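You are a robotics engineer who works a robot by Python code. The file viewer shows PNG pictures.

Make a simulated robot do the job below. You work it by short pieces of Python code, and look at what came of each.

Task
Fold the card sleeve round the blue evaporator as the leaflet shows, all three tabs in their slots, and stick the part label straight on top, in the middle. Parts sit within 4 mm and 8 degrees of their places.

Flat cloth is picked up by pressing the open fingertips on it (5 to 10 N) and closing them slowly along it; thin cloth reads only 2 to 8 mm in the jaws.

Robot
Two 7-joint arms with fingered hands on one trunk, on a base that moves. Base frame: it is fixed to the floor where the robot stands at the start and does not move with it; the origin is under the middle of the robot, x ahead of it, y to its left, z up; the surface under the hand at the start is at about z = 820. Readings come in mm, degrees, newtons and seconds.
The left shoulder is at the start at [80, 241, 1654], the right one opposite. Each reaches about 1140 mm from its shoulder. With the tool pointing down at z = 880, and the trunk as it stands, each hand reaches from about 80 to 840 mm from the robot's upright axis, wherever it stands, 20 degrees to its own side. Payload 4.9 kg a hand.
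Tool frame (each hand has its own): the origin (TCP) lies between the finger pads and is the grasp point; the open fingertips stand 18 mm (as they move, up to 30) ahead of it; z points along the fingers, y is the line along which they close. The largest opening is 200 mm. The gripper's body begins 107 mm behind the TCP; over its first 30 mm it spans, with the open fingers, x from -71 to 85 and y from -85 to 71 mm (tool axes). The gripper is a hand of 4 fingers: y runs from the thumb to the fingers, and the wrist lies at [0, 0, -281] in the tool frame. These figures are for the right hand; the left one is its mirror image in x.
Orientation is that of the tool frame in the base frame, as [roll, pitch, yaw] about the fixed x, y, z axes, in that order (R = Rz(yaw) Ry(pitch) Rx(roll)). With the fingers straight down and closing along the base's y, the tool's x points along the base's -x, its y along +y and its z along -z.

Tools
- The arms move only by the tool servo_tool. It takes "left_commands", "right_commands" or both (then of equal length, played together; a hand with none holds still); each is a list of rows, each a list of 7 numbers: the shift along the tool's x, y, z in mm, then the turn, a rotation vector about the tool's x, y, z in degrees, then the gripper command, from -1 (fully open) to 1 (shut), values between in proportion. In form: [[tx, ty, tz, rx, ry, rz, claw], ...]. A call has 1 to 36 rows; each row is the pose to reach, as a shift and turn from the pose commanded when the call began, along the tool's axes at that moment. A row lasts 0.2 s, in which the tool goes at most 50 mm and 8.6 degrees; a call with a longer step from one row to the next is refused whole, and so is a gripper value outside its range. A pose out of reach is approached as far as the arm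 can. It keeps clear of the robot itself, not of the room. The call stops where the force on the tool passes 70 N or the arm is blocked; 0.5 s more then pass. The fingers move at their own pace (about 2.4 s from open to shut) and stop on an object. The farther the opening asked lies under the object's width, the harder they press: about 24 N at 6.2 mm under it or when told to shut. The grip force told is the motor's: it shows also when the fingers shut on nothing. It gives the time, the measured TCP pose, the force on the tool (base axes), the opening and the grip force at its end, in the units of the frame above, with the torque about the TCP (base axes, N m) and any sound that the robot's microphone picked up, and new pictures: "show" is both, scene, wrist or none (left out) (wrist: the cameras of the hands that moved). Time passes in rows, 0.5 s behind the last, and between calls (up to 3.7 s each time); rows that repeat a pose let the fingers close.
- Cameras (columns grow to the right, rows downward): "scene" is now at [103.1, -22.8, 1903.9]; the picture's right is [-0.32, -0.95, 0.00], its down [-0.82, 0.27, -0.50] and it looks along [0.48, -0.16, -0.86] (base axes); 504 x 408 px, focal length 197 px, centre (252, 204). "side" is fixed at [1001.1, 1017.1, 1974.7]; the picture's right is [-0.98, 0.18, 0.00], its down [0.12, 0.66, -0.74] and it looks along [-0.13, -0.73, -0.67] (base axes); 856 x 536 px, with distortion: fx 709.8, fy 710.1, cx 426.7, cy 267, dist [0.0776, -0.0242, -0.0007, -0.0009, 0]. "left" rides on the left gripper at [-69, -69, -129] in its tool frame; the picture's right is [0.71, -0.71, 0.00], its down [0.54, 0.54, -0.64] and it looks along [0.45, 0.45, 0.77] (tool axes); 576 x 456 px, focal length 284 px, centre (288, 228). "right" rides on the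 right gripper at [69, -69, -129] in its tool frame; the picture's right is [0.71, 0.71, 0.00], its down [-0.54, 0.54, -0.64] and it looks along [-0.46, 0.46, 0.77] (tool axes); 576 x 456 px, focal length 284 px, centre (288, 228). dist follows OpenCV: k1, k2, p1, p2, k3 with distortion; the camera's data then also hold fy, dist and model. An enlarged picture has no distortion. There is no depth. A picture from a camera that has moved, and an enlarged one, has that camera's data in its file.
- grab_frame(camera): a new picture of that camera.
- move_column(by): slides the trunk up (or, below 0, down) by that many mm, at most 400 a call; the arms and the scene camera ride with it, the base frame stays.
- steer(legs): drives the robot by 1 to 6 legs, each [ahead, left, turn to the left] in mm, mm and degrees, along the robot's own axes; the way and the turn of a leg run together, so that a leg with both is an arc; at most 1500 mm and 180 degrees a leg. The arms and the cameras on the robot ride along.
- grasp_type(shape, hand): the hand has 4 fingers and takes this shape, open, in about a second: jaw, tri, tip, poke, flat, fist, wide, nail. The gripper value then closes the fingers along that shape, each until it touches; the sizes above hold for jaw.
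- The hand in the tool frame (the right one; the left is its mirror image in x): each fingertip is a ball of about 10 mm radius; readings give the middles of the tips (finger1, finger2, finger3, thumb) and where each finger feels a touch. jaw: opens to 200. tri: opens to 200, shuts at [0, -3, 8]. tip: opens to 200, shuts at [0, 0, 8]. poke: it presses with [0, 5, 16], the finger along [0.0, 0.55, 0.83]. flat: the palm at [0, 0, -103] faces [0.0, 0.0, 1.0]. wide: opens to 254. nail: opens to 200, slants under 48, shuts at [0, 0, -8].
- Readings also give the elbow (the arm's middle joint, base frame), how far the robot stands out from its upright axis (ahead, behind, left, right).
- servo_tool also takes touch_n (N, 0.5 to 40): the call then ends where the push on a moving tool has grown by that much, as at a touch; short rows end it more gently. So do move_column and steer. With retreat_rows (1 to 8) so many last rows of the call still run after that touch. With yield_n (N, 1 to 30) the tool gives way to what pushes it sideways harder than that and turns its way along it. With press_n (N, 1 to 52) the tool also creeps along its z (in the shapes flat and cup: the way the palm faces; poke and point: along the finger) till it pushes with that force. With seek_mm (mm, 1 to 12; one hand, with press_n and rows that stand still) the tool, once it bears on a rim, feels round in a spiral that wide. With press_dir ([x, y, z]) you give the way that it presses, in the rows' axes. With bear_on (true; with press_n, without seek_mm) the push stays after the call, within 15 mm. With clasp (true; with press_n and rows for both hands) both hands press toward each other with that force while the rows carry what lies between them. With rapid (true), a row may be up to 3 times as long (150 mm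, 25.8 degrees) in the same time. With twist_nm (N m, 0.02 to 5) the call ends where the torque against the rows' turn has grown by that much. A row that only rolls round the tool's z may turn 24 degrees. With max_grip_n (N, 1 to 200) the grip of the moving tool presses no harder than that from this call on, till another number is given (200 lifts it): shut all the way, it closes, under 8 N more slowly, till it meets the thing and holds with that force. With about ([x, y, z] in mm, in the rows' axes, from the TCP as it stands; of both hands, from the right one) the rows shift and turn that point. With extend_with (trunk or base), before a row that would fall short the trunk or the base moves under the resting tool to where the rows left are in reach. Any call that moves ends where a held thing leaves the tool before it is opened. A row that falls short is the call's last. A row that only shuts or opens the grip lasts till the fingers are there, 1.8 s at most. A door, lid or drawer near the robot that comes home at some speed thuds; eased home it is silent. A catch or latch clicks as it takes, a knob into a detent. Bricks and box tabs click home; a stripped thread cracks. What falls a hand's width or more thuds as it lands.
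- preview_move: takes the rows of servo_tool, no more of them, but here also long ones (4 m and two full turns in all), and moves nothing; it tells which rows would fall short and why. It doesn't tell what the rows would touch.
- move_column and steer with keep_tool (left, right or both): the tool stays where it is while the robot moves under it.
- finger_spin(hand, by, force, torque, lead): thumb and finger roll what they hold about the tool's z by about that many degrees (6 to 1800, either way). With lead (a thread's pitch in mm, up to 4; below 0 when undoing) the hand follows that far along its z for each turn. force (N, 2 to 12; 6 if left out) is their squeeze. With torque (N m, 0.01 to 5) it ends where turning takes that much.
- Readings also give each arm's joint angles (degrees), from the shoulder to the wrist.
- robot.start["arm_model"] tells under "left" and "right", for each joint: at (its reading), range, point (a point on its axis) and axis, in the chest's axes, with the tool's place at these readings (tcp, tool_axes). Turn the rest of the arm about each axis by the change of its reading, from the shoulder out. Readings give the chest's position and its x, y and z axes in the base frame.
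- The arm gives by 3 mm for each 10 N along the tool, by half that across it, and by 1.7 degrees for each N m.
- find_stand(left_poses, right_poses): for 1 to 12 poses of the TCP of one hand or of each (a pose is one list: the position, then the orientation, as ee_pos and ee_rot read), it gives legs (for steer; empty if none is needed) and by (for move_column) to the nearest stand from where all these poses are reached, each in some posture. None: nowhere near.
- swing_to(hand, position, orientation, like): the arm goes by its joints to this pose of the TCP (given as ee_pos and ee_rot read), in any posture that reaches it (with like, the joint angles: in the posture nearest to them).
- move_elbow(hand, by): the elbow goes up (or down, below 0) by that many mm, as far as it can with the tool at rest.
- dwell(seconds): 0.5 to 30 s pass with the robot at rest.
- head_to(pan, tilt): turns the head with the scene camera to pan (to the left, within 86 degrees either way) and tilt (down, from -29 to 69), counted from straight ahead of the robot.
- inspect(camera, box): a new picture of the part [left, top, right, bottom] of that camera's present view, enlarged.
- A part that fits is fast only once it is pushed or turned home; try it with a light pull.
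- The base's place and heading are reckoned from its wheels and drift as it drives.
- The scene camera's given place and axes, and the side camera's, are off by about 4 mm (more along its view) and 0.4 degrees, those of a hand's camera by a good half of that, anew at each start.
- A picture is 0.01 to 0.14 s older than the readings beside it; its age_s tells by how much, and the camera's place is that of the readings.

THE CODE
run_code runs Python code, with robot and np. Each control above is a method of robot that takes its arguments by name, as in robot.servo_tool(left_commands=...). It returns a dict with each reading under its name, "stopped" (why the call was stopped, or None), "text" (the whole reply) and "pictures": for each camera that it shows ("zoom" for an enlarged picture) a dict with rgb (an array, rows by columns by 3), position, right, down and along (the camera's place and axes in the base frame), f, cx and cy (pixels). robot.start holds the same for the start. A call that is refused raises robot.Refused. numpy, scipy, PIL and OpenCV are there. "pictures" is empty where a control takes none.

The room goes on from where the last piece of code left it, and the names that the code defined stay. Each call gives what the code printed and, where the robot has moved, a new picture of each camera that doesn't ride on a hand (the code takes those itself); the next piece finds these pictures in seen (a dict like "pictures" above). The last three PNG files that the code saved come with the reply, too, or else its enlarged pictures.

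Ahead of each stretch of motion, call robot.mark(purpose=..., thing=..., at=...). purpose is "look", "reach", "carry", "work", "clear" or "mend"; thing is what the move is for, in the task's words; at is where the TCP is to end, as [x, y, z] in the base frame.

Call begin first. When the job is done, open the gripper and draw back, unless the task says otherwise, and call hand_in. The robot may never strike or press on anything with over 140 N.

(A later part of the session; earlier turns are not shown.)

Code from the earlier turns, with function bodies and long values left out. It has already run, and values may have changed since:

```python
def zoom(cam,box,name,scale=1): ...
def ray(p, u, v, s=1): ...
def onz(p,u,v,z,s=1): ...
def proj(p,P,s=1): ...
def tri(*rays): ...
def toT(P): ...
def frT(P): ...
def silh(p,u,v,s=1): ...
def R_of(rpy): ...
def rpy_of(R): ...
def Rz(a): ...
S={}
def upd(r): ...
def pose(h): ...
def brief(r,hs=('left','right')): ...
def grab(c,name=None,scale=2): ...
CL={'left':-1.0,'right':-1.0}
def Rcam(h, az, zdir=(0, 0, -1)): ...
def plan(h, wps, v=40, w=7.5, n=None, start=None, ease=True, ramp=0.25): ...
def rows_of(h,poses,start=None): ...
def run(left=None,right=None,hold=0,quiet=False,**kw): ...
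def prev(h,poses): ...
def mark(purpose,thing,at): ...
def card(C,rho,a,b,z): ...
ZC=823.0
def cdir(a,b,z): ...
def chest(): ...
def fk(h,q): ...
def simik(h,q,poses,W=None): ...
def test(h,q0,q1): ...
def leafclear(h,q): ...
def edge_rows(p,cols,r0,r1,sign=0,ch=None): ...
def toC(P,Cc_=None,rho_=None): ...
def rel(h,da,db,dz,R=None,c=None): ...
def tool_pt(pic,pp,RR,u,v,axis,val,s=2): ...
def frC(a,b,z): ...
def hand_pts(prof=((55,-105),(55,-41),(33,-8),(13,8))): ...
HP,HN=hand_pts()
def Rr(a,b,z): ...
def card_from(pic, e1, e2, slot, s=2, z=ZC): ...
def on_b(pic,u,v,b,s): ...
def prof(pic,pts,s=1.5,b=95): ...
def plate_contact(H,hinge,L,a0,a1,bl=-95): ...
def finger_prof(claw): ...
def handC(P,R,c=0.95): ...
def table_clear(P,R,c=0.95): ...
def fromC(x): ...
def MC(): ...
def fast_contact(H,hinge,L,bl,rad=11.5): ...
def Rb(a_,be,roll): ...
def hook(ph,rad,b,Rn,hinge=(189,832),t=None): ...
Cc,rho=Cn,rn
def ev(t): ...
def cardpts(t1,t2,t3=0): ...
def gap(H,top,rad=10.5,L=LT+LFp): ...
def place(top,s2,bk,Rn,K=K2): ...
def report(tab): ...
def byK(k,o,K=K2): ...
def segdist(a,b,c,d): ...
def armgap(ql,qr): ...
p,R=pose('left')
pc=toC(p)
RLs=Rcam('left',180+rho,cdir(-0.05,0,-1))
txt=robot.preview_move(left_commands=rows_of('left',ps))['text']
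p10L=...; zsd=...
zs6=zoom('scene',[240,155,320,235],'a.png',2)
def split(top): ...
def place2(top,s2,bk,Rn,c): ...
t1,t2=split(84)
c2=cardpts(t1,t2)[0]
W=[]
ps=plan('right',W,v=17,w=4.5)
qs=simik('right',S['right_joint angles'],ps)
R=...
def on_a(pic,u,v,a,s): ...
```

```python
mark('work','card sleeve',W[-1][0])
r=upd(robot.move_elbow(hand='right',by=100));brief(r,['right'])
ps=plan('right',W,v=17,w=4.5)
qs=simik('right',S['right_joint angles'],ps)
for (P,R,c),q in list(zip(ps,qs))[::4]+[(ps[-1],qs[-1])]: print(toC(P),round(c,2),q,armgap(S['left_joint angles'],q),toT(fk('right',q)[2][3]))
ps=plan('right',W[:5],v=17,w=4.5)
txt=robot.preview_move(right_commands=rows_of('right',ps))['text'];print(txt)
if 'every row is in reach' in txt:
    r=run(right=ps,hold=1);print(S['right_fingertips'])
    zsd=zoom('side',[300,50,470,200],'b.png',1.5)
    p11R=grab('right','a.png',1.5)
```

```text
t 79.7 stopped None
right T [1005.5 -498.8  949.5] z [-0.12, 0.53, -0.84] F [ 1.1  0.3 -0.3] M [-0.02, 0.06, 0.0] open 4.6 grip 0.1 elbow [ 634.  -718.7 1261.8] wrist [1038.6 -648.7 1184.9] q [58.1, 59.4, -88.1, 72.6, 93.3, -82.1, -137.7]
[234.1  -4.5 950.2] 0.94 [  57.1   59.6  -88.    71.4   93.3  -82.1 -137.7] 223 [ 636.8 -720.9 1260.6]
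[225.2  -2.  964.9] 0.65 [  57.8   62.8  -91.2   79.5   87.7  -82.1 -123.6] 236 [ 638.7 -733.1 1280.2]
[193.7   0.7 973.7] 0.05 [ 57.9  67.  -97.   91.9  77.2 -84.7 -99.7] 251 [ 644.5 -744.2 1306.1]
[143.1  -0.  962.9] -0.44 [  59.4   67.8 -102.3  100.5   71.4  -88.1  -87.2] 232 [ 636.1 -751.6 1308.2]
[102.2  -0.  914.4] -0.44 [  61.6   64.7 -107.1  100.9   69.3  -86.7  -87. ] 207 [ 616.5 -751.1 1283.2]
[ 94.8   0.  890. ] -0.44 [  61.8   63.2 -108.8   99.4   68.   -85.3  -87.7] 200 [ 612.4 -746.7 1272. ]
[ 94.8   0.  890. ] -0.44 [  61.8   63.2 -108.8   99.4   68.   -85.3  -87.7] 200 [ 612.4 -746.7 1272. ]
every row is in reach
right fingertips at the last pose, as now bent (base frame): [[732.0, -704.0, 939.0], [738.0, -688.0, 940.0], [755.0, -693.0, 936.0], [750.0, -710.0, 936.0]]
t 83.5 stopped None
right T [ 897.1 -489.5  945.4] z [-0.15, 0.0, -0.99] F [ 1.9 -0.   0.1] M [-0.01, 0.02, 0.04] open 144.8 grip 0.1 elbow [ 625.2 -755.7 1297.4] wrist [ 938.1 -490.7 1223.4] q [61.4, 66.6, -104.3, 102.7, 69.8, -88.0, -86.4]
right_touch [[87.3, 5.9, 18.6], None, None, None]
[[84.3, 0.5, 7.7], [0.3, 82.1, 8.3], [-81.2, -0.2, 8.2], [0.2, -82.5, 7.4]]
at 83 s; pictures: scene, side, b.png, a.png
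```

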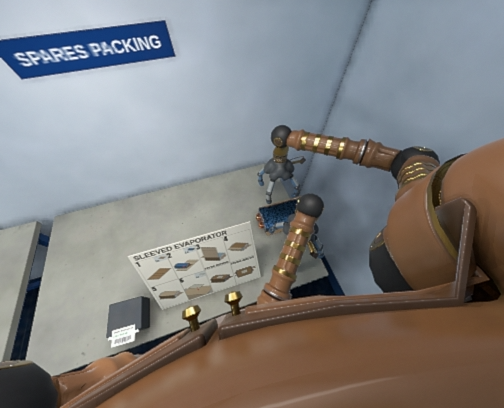

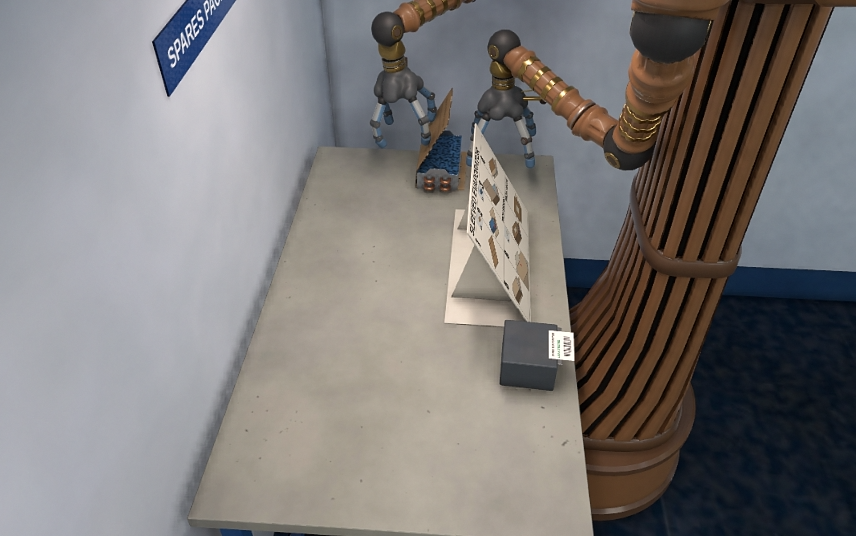

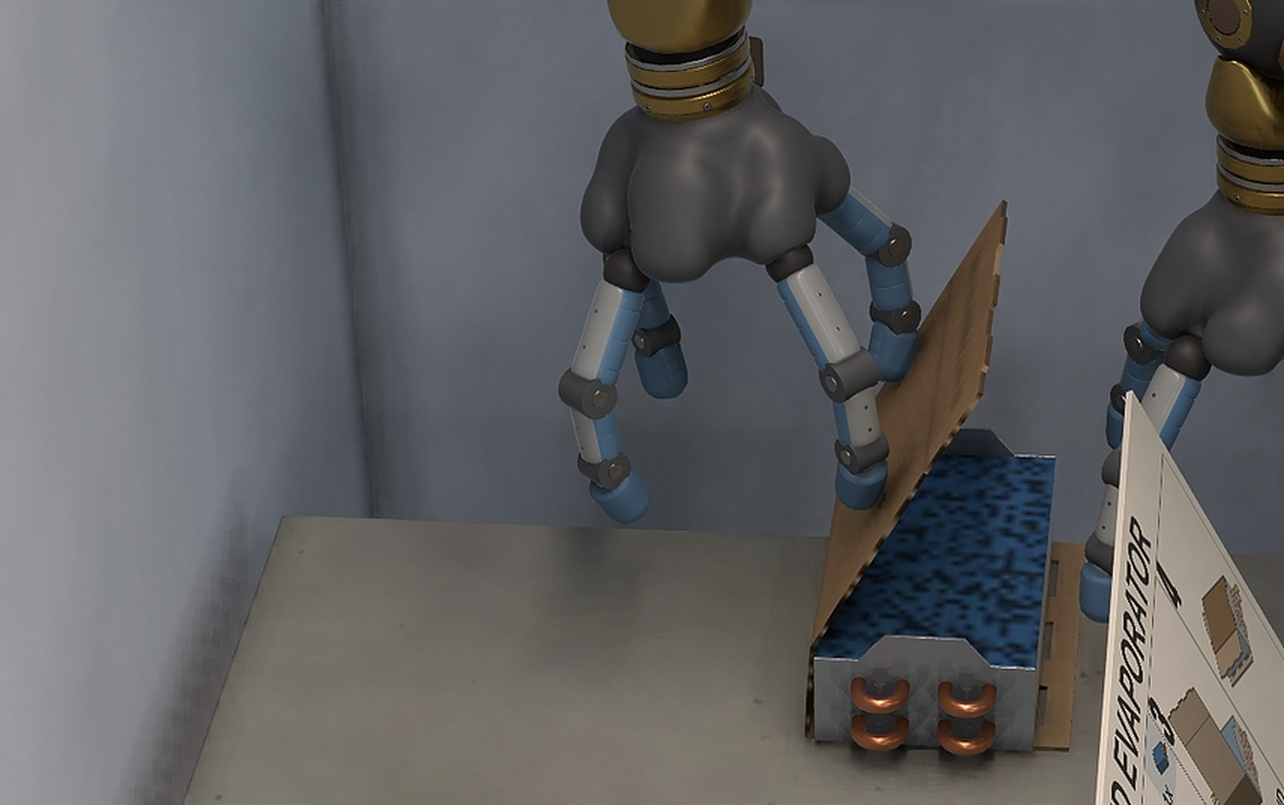

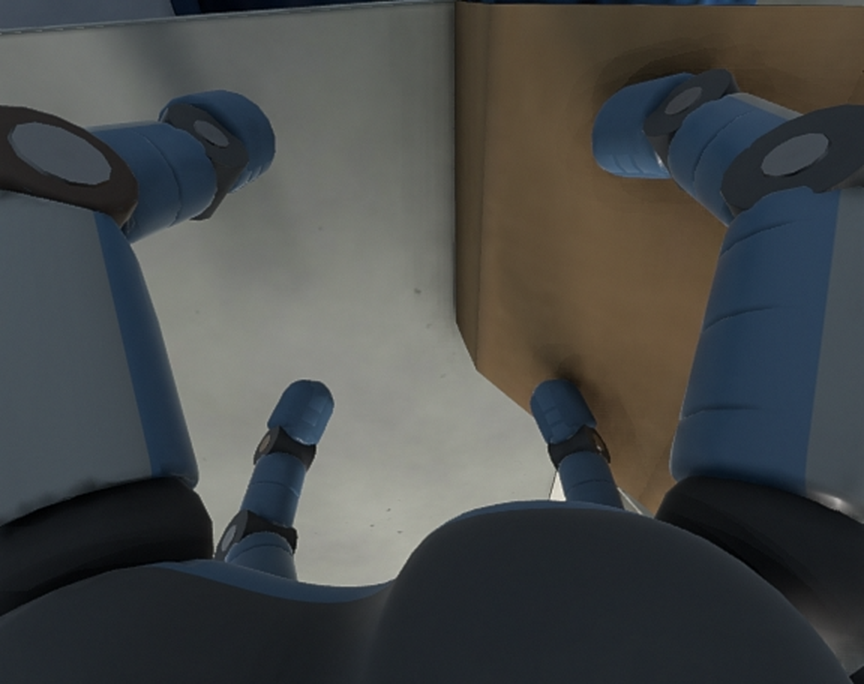

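```python
p11L=grab('left')
zL=zoom('left',[170,200,400,330],'a.png',2)
zs6=zoom('scene',[240,165,320,245],'b.png',2)
zsd2=zoom('side',[400,140,480,200],'c.png',1.5)
```

```text
at 83 s; pictures: a.png, b.png, c.png
```

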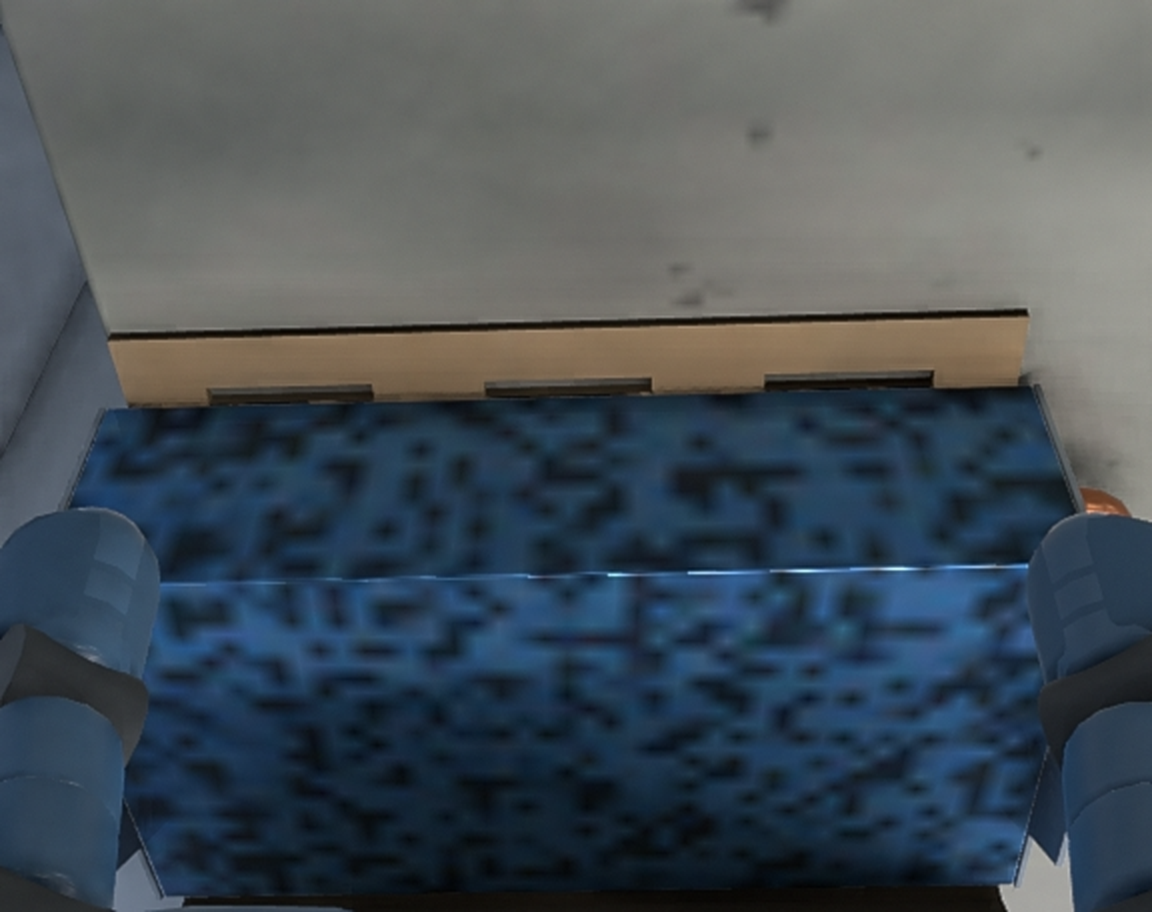

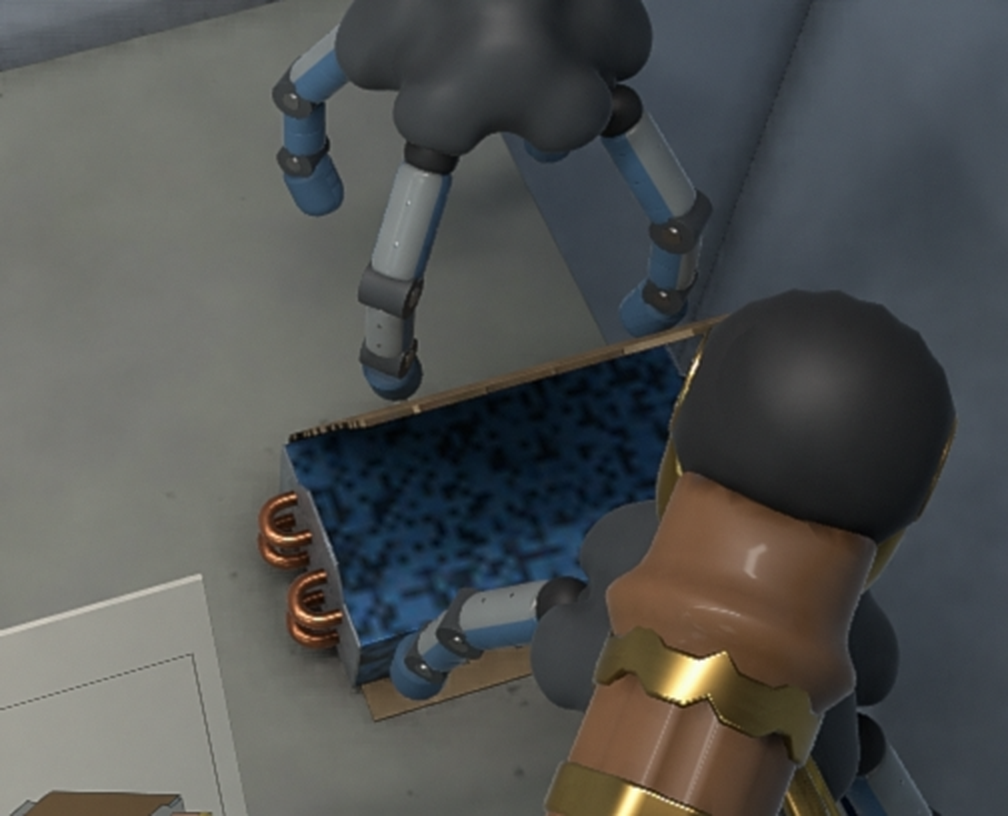

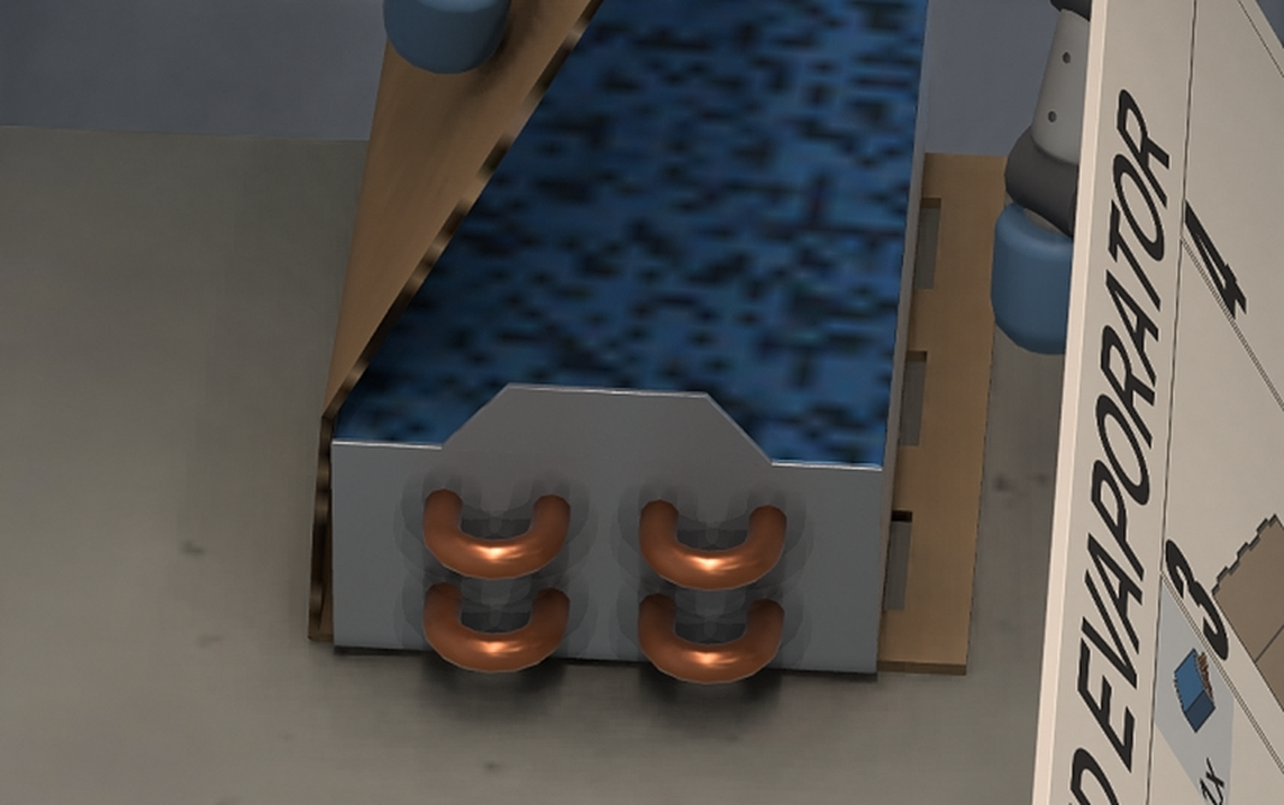

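```python
Cn,rn=card_from(zL,(108,340),(1029,317),[(485,386),(651,382)]);print(Cn,rn,toC(onz(zL,108,340,ZC,2),Cn,rn),toC(onz(zL,1029,317,ZC,2),Cn,rn))
Cc,rho=Cn,rn
print('evap front',toC(onz(zL,104,409,ZC,2)),toC(onz(zL,1036,385,ZC,2)),'slot back',toC(onz(zL,568,392,ZC,2)),'slot front',toC(onz(zL,568,380,ZC,2)))
print('right cam wall foot',[toC(onz(p11R,u,v,821,1.5)) for u,v in[(455,10),(456,320)]],'c2',[toC(onz(p11R,u,v,876,1.5)) for u,v in[(492,8),(477,370)]])
p,R=pose('right');tips=[toC(p+R@np.array(t)) for t in S['right_fingertips']];print('tips',np.array(tips))
print('touch',toC(p+R@np.array([87.3,5.9,18.6])))
k=on_b(zsd,1069,748,95,1.5);Q=prof(zsd,[(1069,748),(808,735),(813,652),(928,478),(980,396)])
pl,Rl=pose('left');print('left tips',np.array([toC(pl+Rl@np.array(t)) for t in S['left_fingertips']]))
```

```text
[ 793.1 -479.2  823. ] -1.428431120517573 [ -0.  -95.9 823. ] [ -0.   95.9 823. ]
evap front [  19.4 -101.5  823. ] [ 18.8 100.2 823. ] slot back [ 17.6  -0.1 823. ] slot front [ 14.2   0.1 823. ]
right cam wall foot [array([138. , -94.3, 821. ]), array([137.2,  91.7, 821. ])] c2 [array([134.3, -96.5, 876. ]), array([133.5,  92.8, 876. ])]
tips [[108.  -64.9 946.8]
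 [113.4  52.  945.5]
 [227.9  47.7 928.6]
 [224.9 -68.  929.8]]
touch [100.6 -63.  936.9]
[[0.0, 823.0], [135.3, 821.7], [132.2, 873.6], [74.6, 979.8], [50.0, 1027.0]] len [135.3  52.  120.8  53.2] ang [ -0.5  93.4 118.5 117.5]
left tips [[-176.2  -65.3  914.4]
 [ -22.1  -71.3  905.7]
 [ -16.5   82.8  905.8]
 [-170.5   89.   913.9]]
at 83 s; pictures: none, as the robot has not moved
```

```python
def tipspose(mid,tilt,c,R0=None,head=0):
    r_=10+50*(1-c);K=np.array([r_/2,r_/2,8]);Rn=Rz(head)@Rb(-np.sin(np.radians(tilt)),0,-90)
    return (toT(fromC(mid)-Rn@K),Rn,c)
W=[]
for top,s2,c2a,tilt,c,hd in[(133,71,132.7,9.5,-0.36,-1.5),(148,68,133.2,11,-0.25,-1),(163,66,134,12.5,-0.14,-0.4),(176.5,64,134.8,13,-0.05,0)]:
    q=np.array([c2a,875.3])+s2*ev(top)+13.8*ev(top-90)
    W.append(tipspose([q[0],-6,q[1]],tilt,c,head=hd));print(top,q,toC(frT(W[-1][0])))
ps=plan('right',W,v=11,w=4)
P,R,c=ps[-1];print('rear tip',toC(P+R@np.array([-(10+50*(1-c)),0,8])),len(ps))
pl,Rl=pose('left')
psL=[(pl,Rl,x) for x in np.linspace(-0.84,0.3,8)]
psR=[(*pose('right'),CL['right'])]*2+ps
mark('work','card sleeve',W[-1][0])
r=run(left=psL,right=psR,hold=2);print(S['right_fingertips'])
zsd=zoom('side',[370,90,490,200],'b.png',1.5)
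p12R=grab('right','a.png',1.5);p12L=grab('left','c.png',1.5)
```

```text
133 [ 94.4 936.6] [150.1  -7.5 935.4]
148 [ 82.8 923. ] [134.7  -6.9 921.1]
163 [ 74.9 907.8] [122.9  -6.3 905.3]
176.5 [ 71.8 893. ] [116.6  -6.  890.8]
rear tip [157.9  38.2 873.1] 10
t 87.8 stopped None
left T [ 631.4 -466.5  918.1] z [-0.05, 0.0, -1.0] F [-0.2  0.3  0.4] M [-0.01, 0.0, -0.01] open 68.8 grip 0.0 elbow [ 363.5 -168.6 1107.4] wrist [ 646.6 -466.8 1198.7] q [-107.0, 29.5, 58.9, 93.6, -23.9, -109.9, -4.4]
right T [ 843.2 -484.9  892.3] z [-0.22, 0.01, -0.97] F [ 1.9 -0.7 -0.1] M [-0.03, 0.02, -0.03] open 107.8 grip 0.2 elbow [ 605.  -750.8 1271.8] wrist [ 906.3 -487.3 1166.1] q [63.8, 63.0, -110.0, 102.6, 68.3, -87.2, -88.4]
left_mean force [0.31, -0.06, 0.02]
right_mean force [1.71, -0.46, 0.34]
right_touch [[70.3, 6.5, 12.6], [5.3, 73.7, 20.4], None, None]
[[62.5, 0.5, 8.2], [-0.8, 70.7, 9.4], [-61.7, -0.3, 8.2], [-0.3, -62.3, 8.9]]
at 88 s; pictures: scene, side, b.png, a.png, c.png
```

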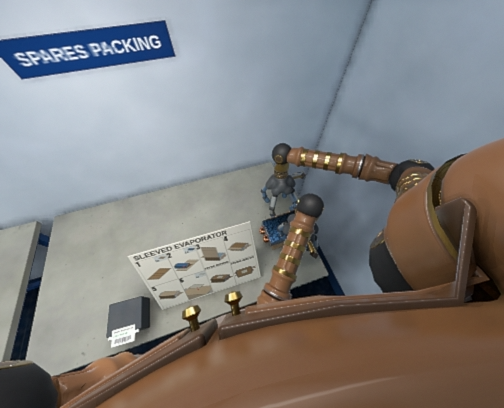

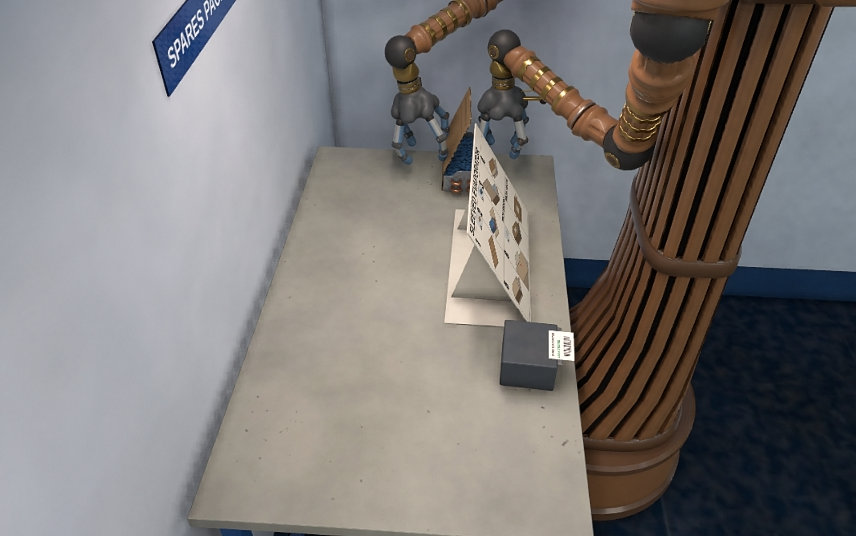

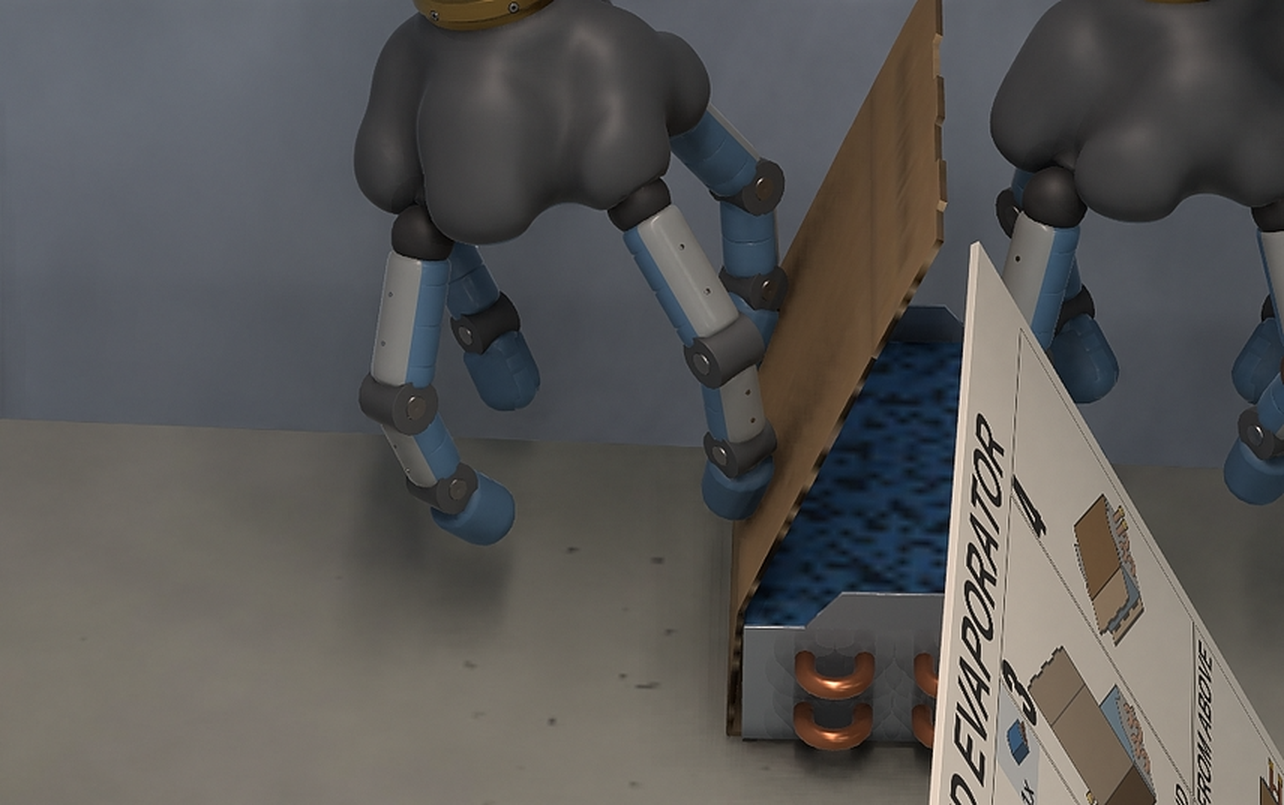

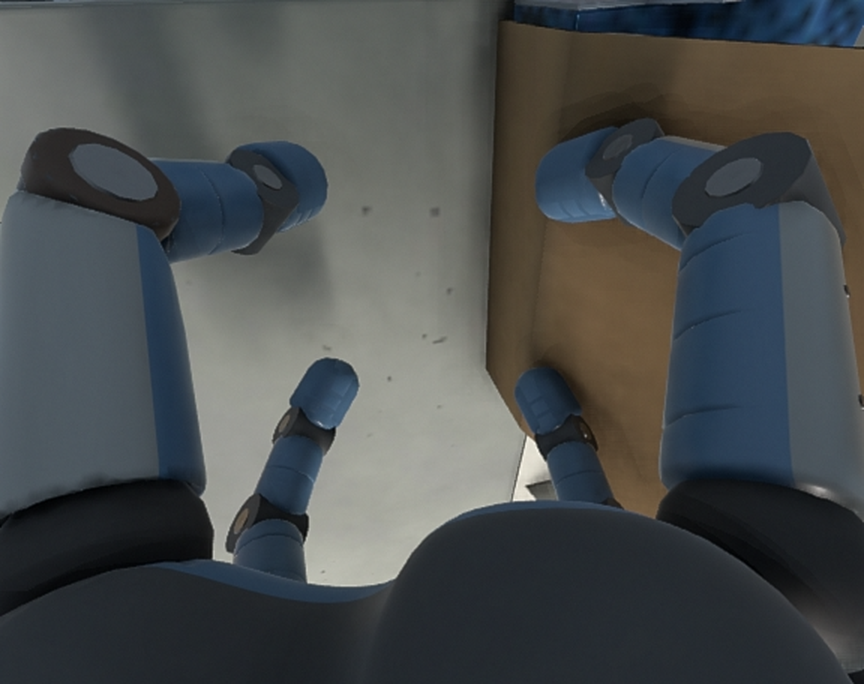

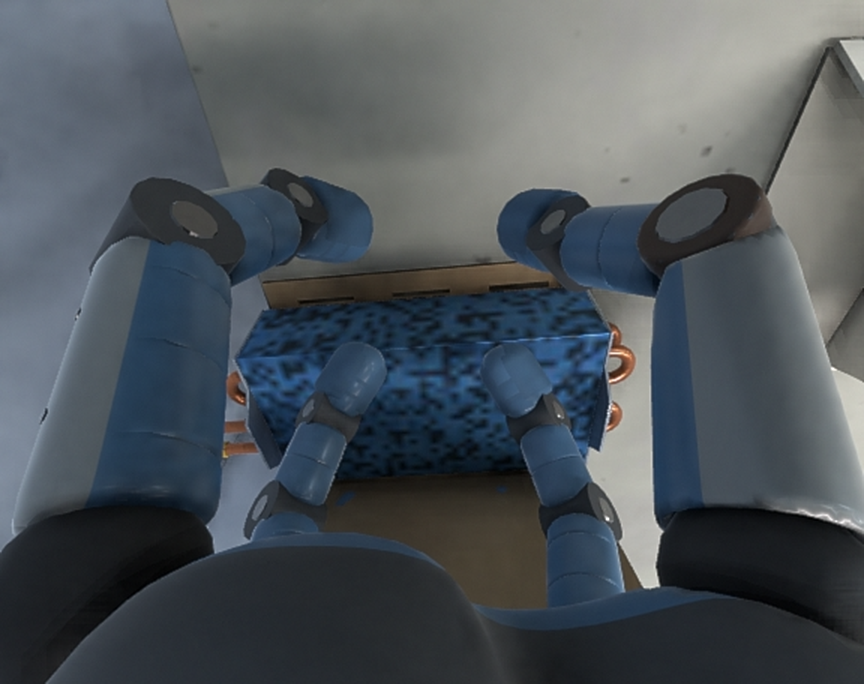

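```python
zL=zoom('left',[150,160,430,260],'a.png',2)
Cn,rn=card_from(p12L,(262,283),(520,265),[(393,294),(450,290)],1.5);print(Cn,rn)
Cc,rho=Cn,rn
print('evap',toC(onz(p12L,265,311,ZC,1.5)),toC(onz(p12L,585,288,ZC,1.5)),toC(onz(p12L,238,358,873,1.5)),toC(onz(p12L,612,335,873,1.5)))
print('wall foot',[toC(onz(p12R,u,v,821,1.5)) for u,v in[(498,22),(486,368)]])
pl,Rl=pose('left');print('left tcp',toC(pl),toT(pl),'tips',np.array([toC(pl+Rl@np.array(t)) for t in S['left_fingertips']]))
p,R=pose('right');print('right tips',np.array([toC(p+R@np.array(t)) for t in S['right_fingertips']]))
for u_ in (620,608):
    prev('left',plan('left',[([u_,-474,862],Rcam('left',180+rho,cdir(-0.05,0,-1)))]))
zs6=zoom('scene',[240,180,320,260],'b.png',2)
```

```text
[ 725.6 -474.4  823. ] 1.0703073145268518
evap [  20.  -101.2  823. ] [ 18.7 100.4 823. ] [ 18.3 -99.3 873. ] [ 18.1 100.2 873. ]
wall foot [array([138.9, -97.5, 821. ]), array([135.7,  92.2, 821. ])]
left tcp [-27.9   9.6 918.1] [ 631.4 -466.5  918.1] tips [[-61.8 -18.3 911.9]
 [  0.1 -24.1 908.9]
 [  4.9  37.8 908.4]
 [-57.7  44.3 912. ]]
right tips [[136.5 -54.7 894.2]
 [135.4  39.8 894.4]
 [226.2  29.  874.6]
 [222.9 -58.2 873.5]]
every row is in reach
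left fingertips at the last pose, as now bent (base frame): [[444.0, -637.0, 856.0], [504.0, -652.0, 853.0], [519.0, -591.0, 853.0], [458.0, -576.0, 855.0]]
every row is in reach
left fingertips at the last pose, as now bent (base frame): [[432.0, -634.0, 856.0], [493.0, -648.0, 853.0], [507.0, -588.0, 853.0], [446.0, -573.0, 855.0]]
at 88 s; pictures: scene, side, a.png, b.png
```

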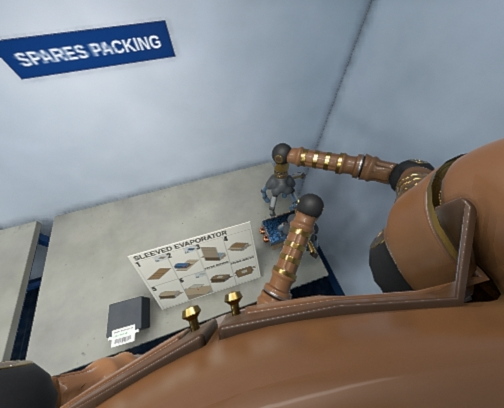

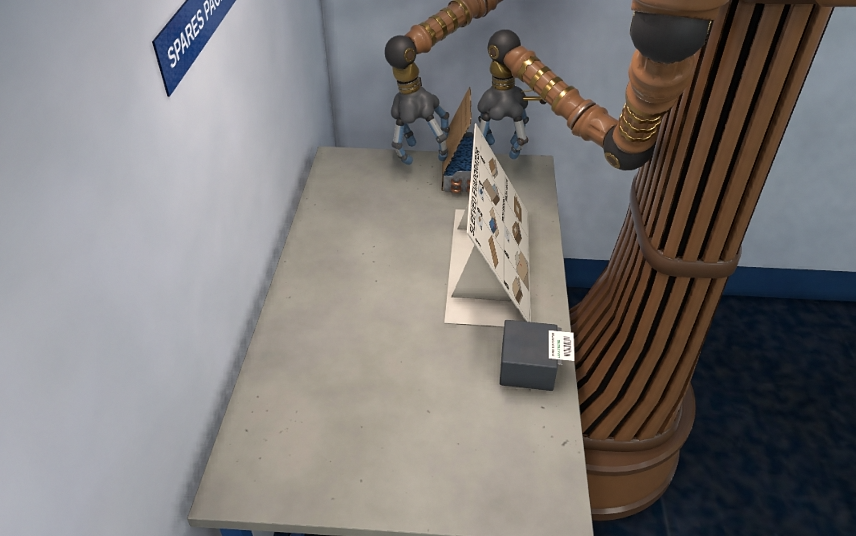

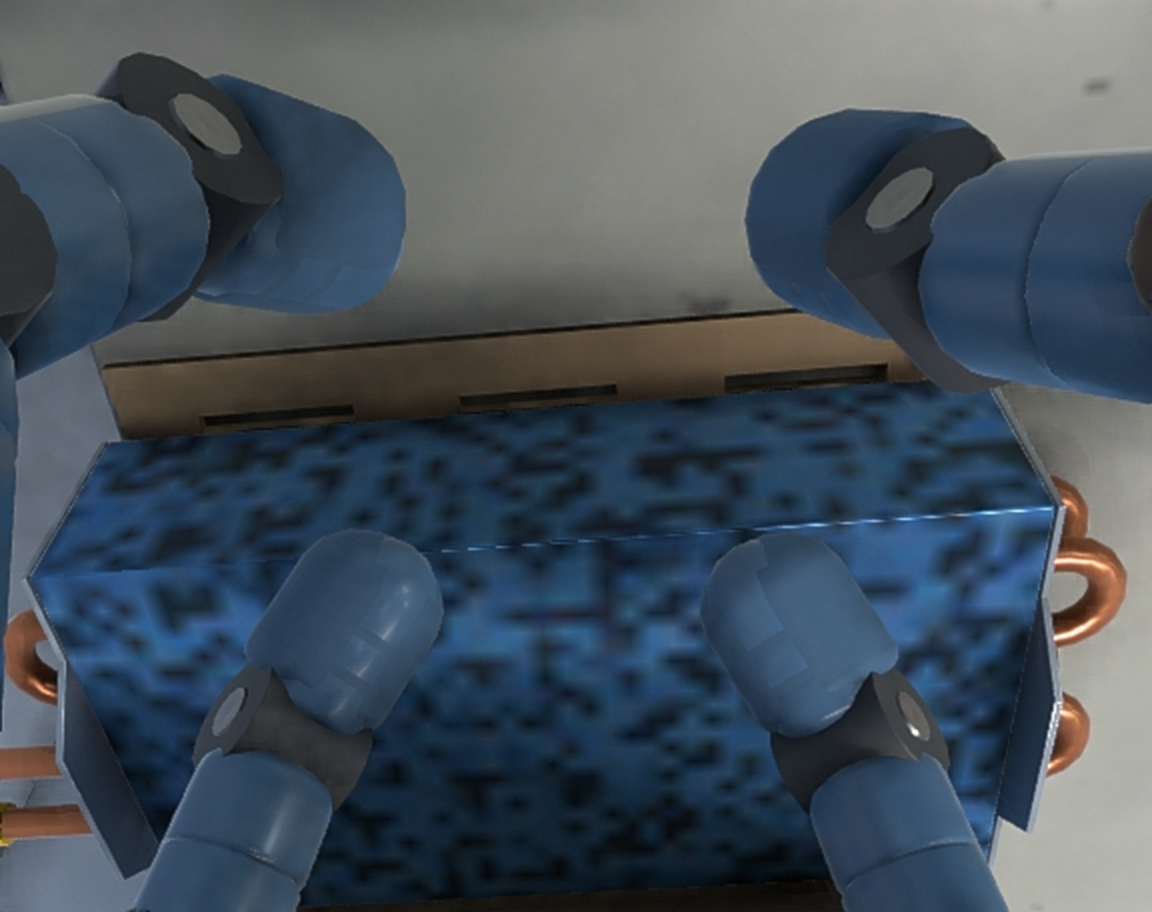

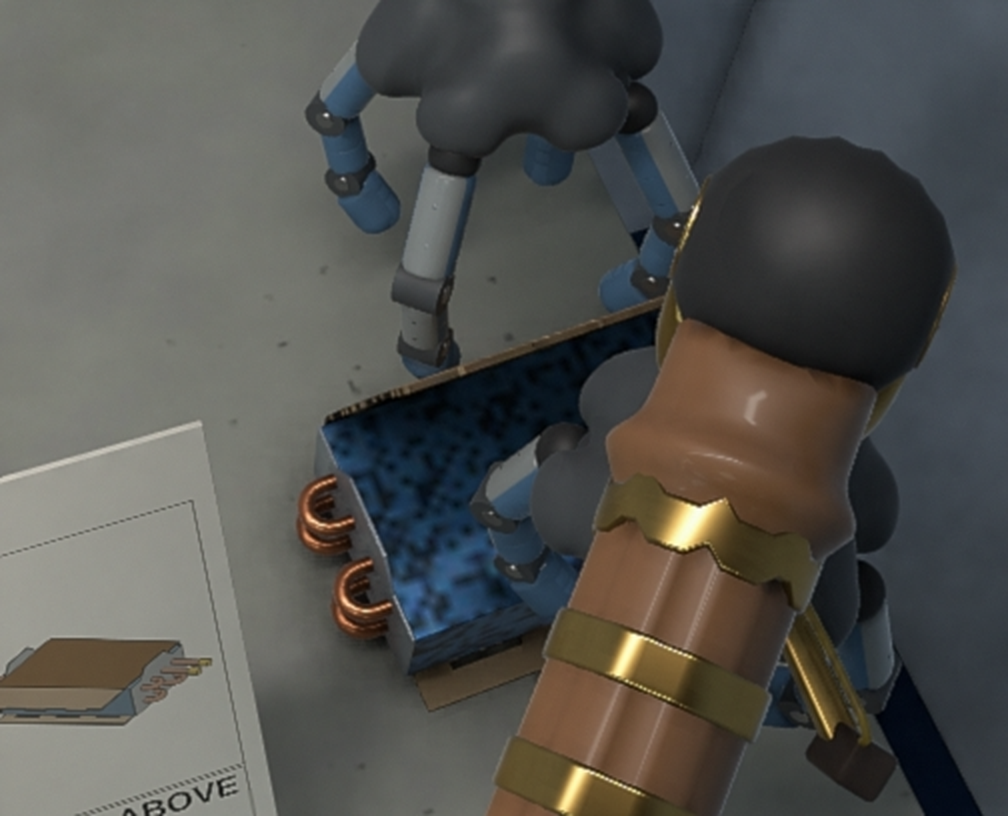

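```python
Cpre,rpre=Cc.copy(),rho
RLs=Rcam('left',180+0.5,(-0.05,0,-1))
ps1=plan('left',[([621,-473,895],RLs,0.3),([621,-474,861],RLs,0.3)],v=18)
CL['left']=0.3
ps2=plan('left',[([731,-476,858],Rcam('left',180,(-0.05,0,-1)),-1)],v=12,start=ps1[-1][:2])
ps2=[(P,R,max(-1,0.3-0.15*(i+1))) for i,(P,R,c) in enumerate(ps2)]
Cc,rho=np.array([866,-476,823.]),0.0
Wr=[tipspose([75,-4,915],11,-0.2),tipspose([185,0,975],7,-0.44)]
psR=plan('right',Wr,v=30)
psL=[(*pose('left'),0.3)]+ps1+ps2
print(len(psR),len(ps1),len(ps2))
txt=robot.preview_move(left_commands=rows_of('left',psL),right_commands=rows_of('right',psR+[psR[-1]]*(len(psL)-len(psR))))['text'];print(txt)
if 'every row is in reach' in txt:
    mark('mend','card sleeve',[731,-476,858])
    r=run(left=psL,right=psR,hold=1)
    zsd=zoom('side',[320,60,490,200],'b.png',1.5)
    p13L=grab('left','a.png',2)
```

```text
10 5 13
every row is in reach
left fingertips at the last pose, as now bent (base frame): [[550.0, -666.0, 852.0], [611.0, -681.0, 850.0], [626.0, -621.0, 849.0], [565.0, -605.0, 852.0]]
right fingertips at the last pose, as now bent (base frame): [[836.0, -756.0, 973.0], [854.0, -662.0, 973.0], [942.0, -693.0, 962.0], [920.0, -778.0, 962.0]]
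t 92.3 stopped None
left T [ 732.6 -473.9  857.7] z [-0.04, -0.01, -1.0] F [-0.  -0.3 -0.2] M [0.02, 0.04, -0.01] open 199.8 grip 0.2 elbow [ 455.5 -170.3 1109.7] wrist [ 745.1 -472.5 1138.4] q [-82.1, 28.6, 38.0, 77.0, -15.4, -101.0, 0.6]
right T [1043.8 -477.7  974.2] z [-0.12, 0.0, -0.99] F [1.  0.2 0.3] M [0.03, 0.01, 0.0] open 141.6 grip 0.0 elbow [ 720.7 -678.9 1328.9] wrist [1078.4 -478.3 1253.1] q [44.8, 69.9, -94.8, 78.7, 75.0, -87.3, -99.4]
at 92 s; pictures: scene, side, b.png, a.png
```

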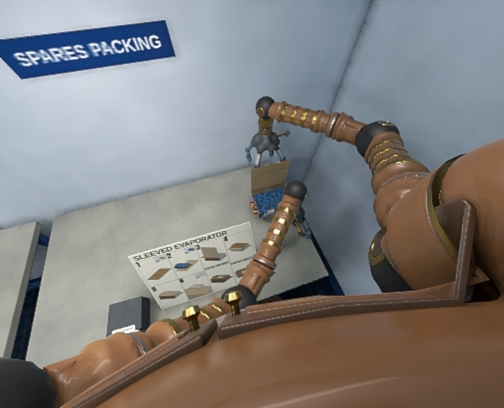

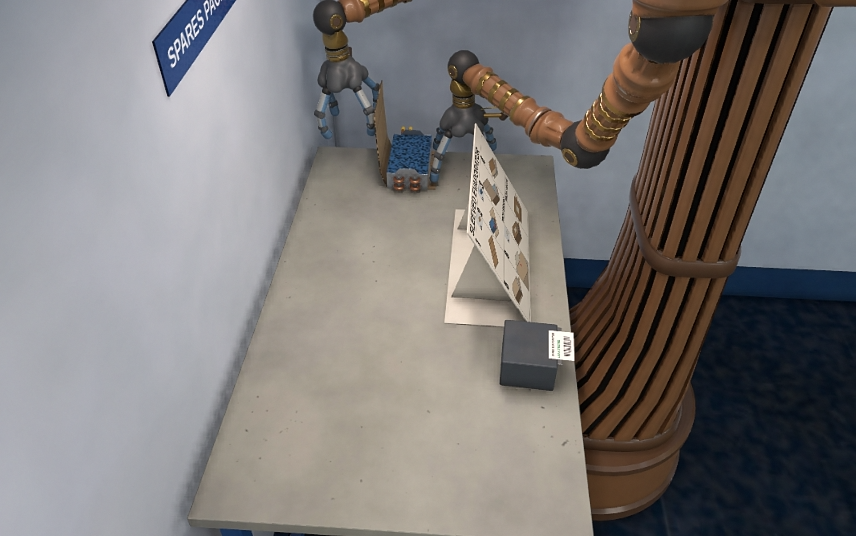

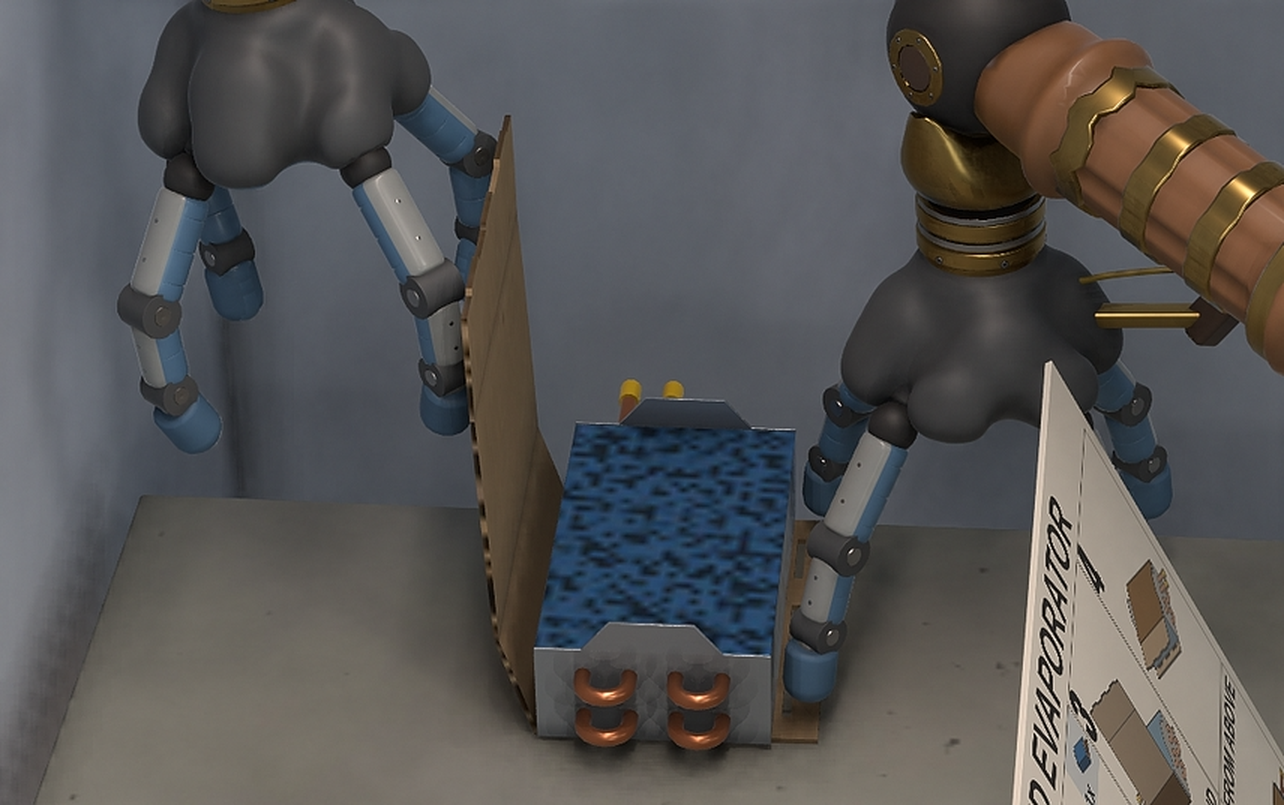

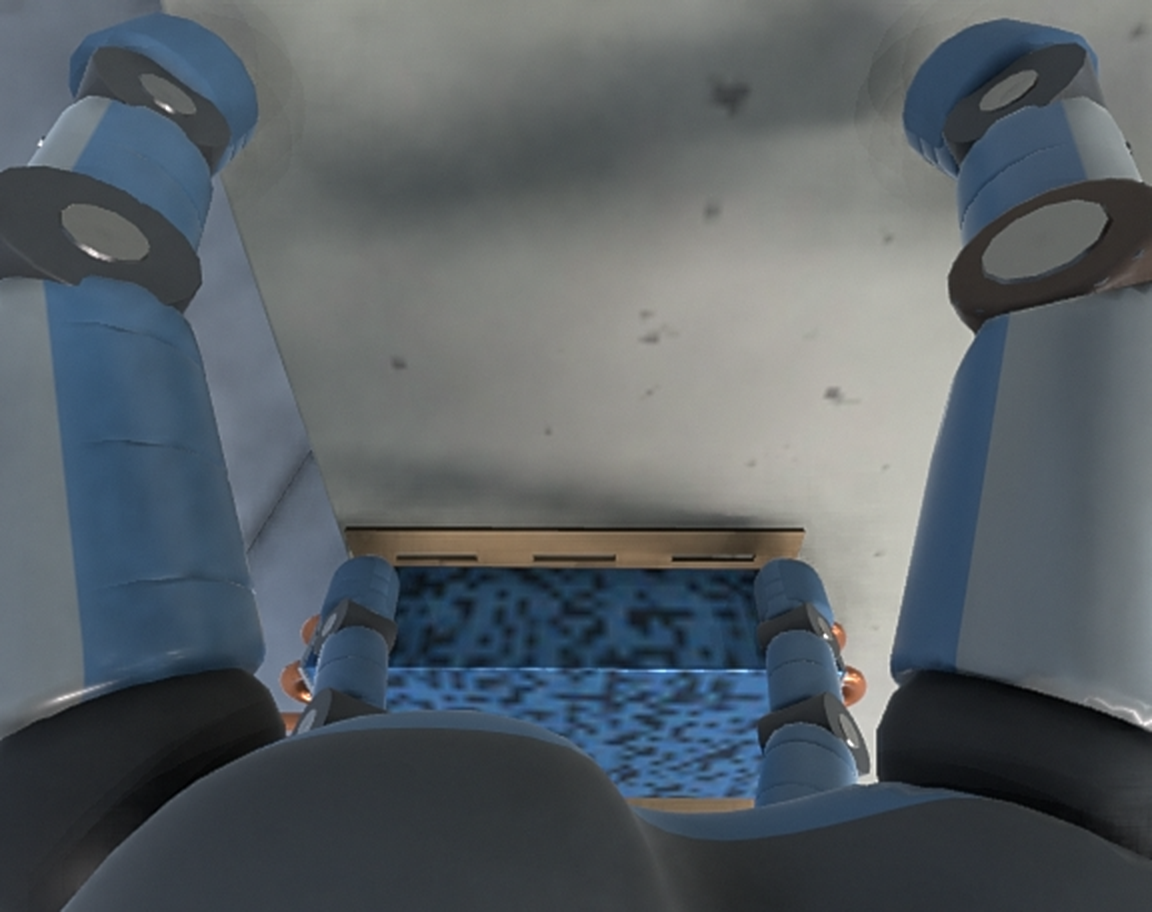

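```python
zL=zoom('left',[160,240,420,345],'a.png',2)
Cn,rn=card_from(p13L,(346,530),(805,531),[(533,558),(616,558)],2);print(Cn,rn)
Cc,rho=Cn,rn
print('corners',toC(onz(p13L,346,530,ZC,2)),toC(onz(p13L,805,531,ZC,2)),'evap front',toC(onz(p13L,420,567,ZC,2)),toC(onz(p13L,740,569,ZC,2)),toC(onz(p13L,570,669,873,2)))
pl,Rl=pose('left');print('left tips',np.array([toC(pl+Rl@np.array(t)) for t in S['left_fingertips']]))
p,R=pose('right');print('right tips',np.array([toC(p+R@np.array(t)) for t in S['right_fingertips']]))
k=on_b(zsd,818,740,95,1.5);Q=prof(zsd,[(818,740),(534,730),(501,650),(473,432),(464,320)])
p13R=grab('right','b.png',2)
print(S.get('right_touch'),r.get('right_touch'),r.get('left_touch'))
```

```text
[ 876.5 -474.7  823. ] 0.4315373997233175
corners [ -0.  -95.6 823. ] [ -0.  96. 823.] evap front [ 22.9 -68.5 823. ] [ 23.7  73.1 823. ] [ 22.1  -1.2 873. ]
left tips [[-156.9  -76.4  853.6]
 [   0.6  -76.7  847.1]
 [   1.1   80.7  846.7]
 [-154.9   80.   853. ]]
right tips [[174.9 -61.4 973.6]
 [175.9  54.  972.9]
 [290.3  53.2 959.4]
 [288.9 -61.6 959.3]]
[[0.0, 823.0], [137.4, 822.5], [151.5, 868.4], [159.1, 987.8], [160.4, 1045.6]] len [137.4  48.  119.7  57.8] ang [-0.2 73.  86.3 88.7]
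[[70.3, 6.5, 12.6], [5.3, 73.7, 20.4], None, None] None None
at 92 s; pictures: a.png, b.png
```

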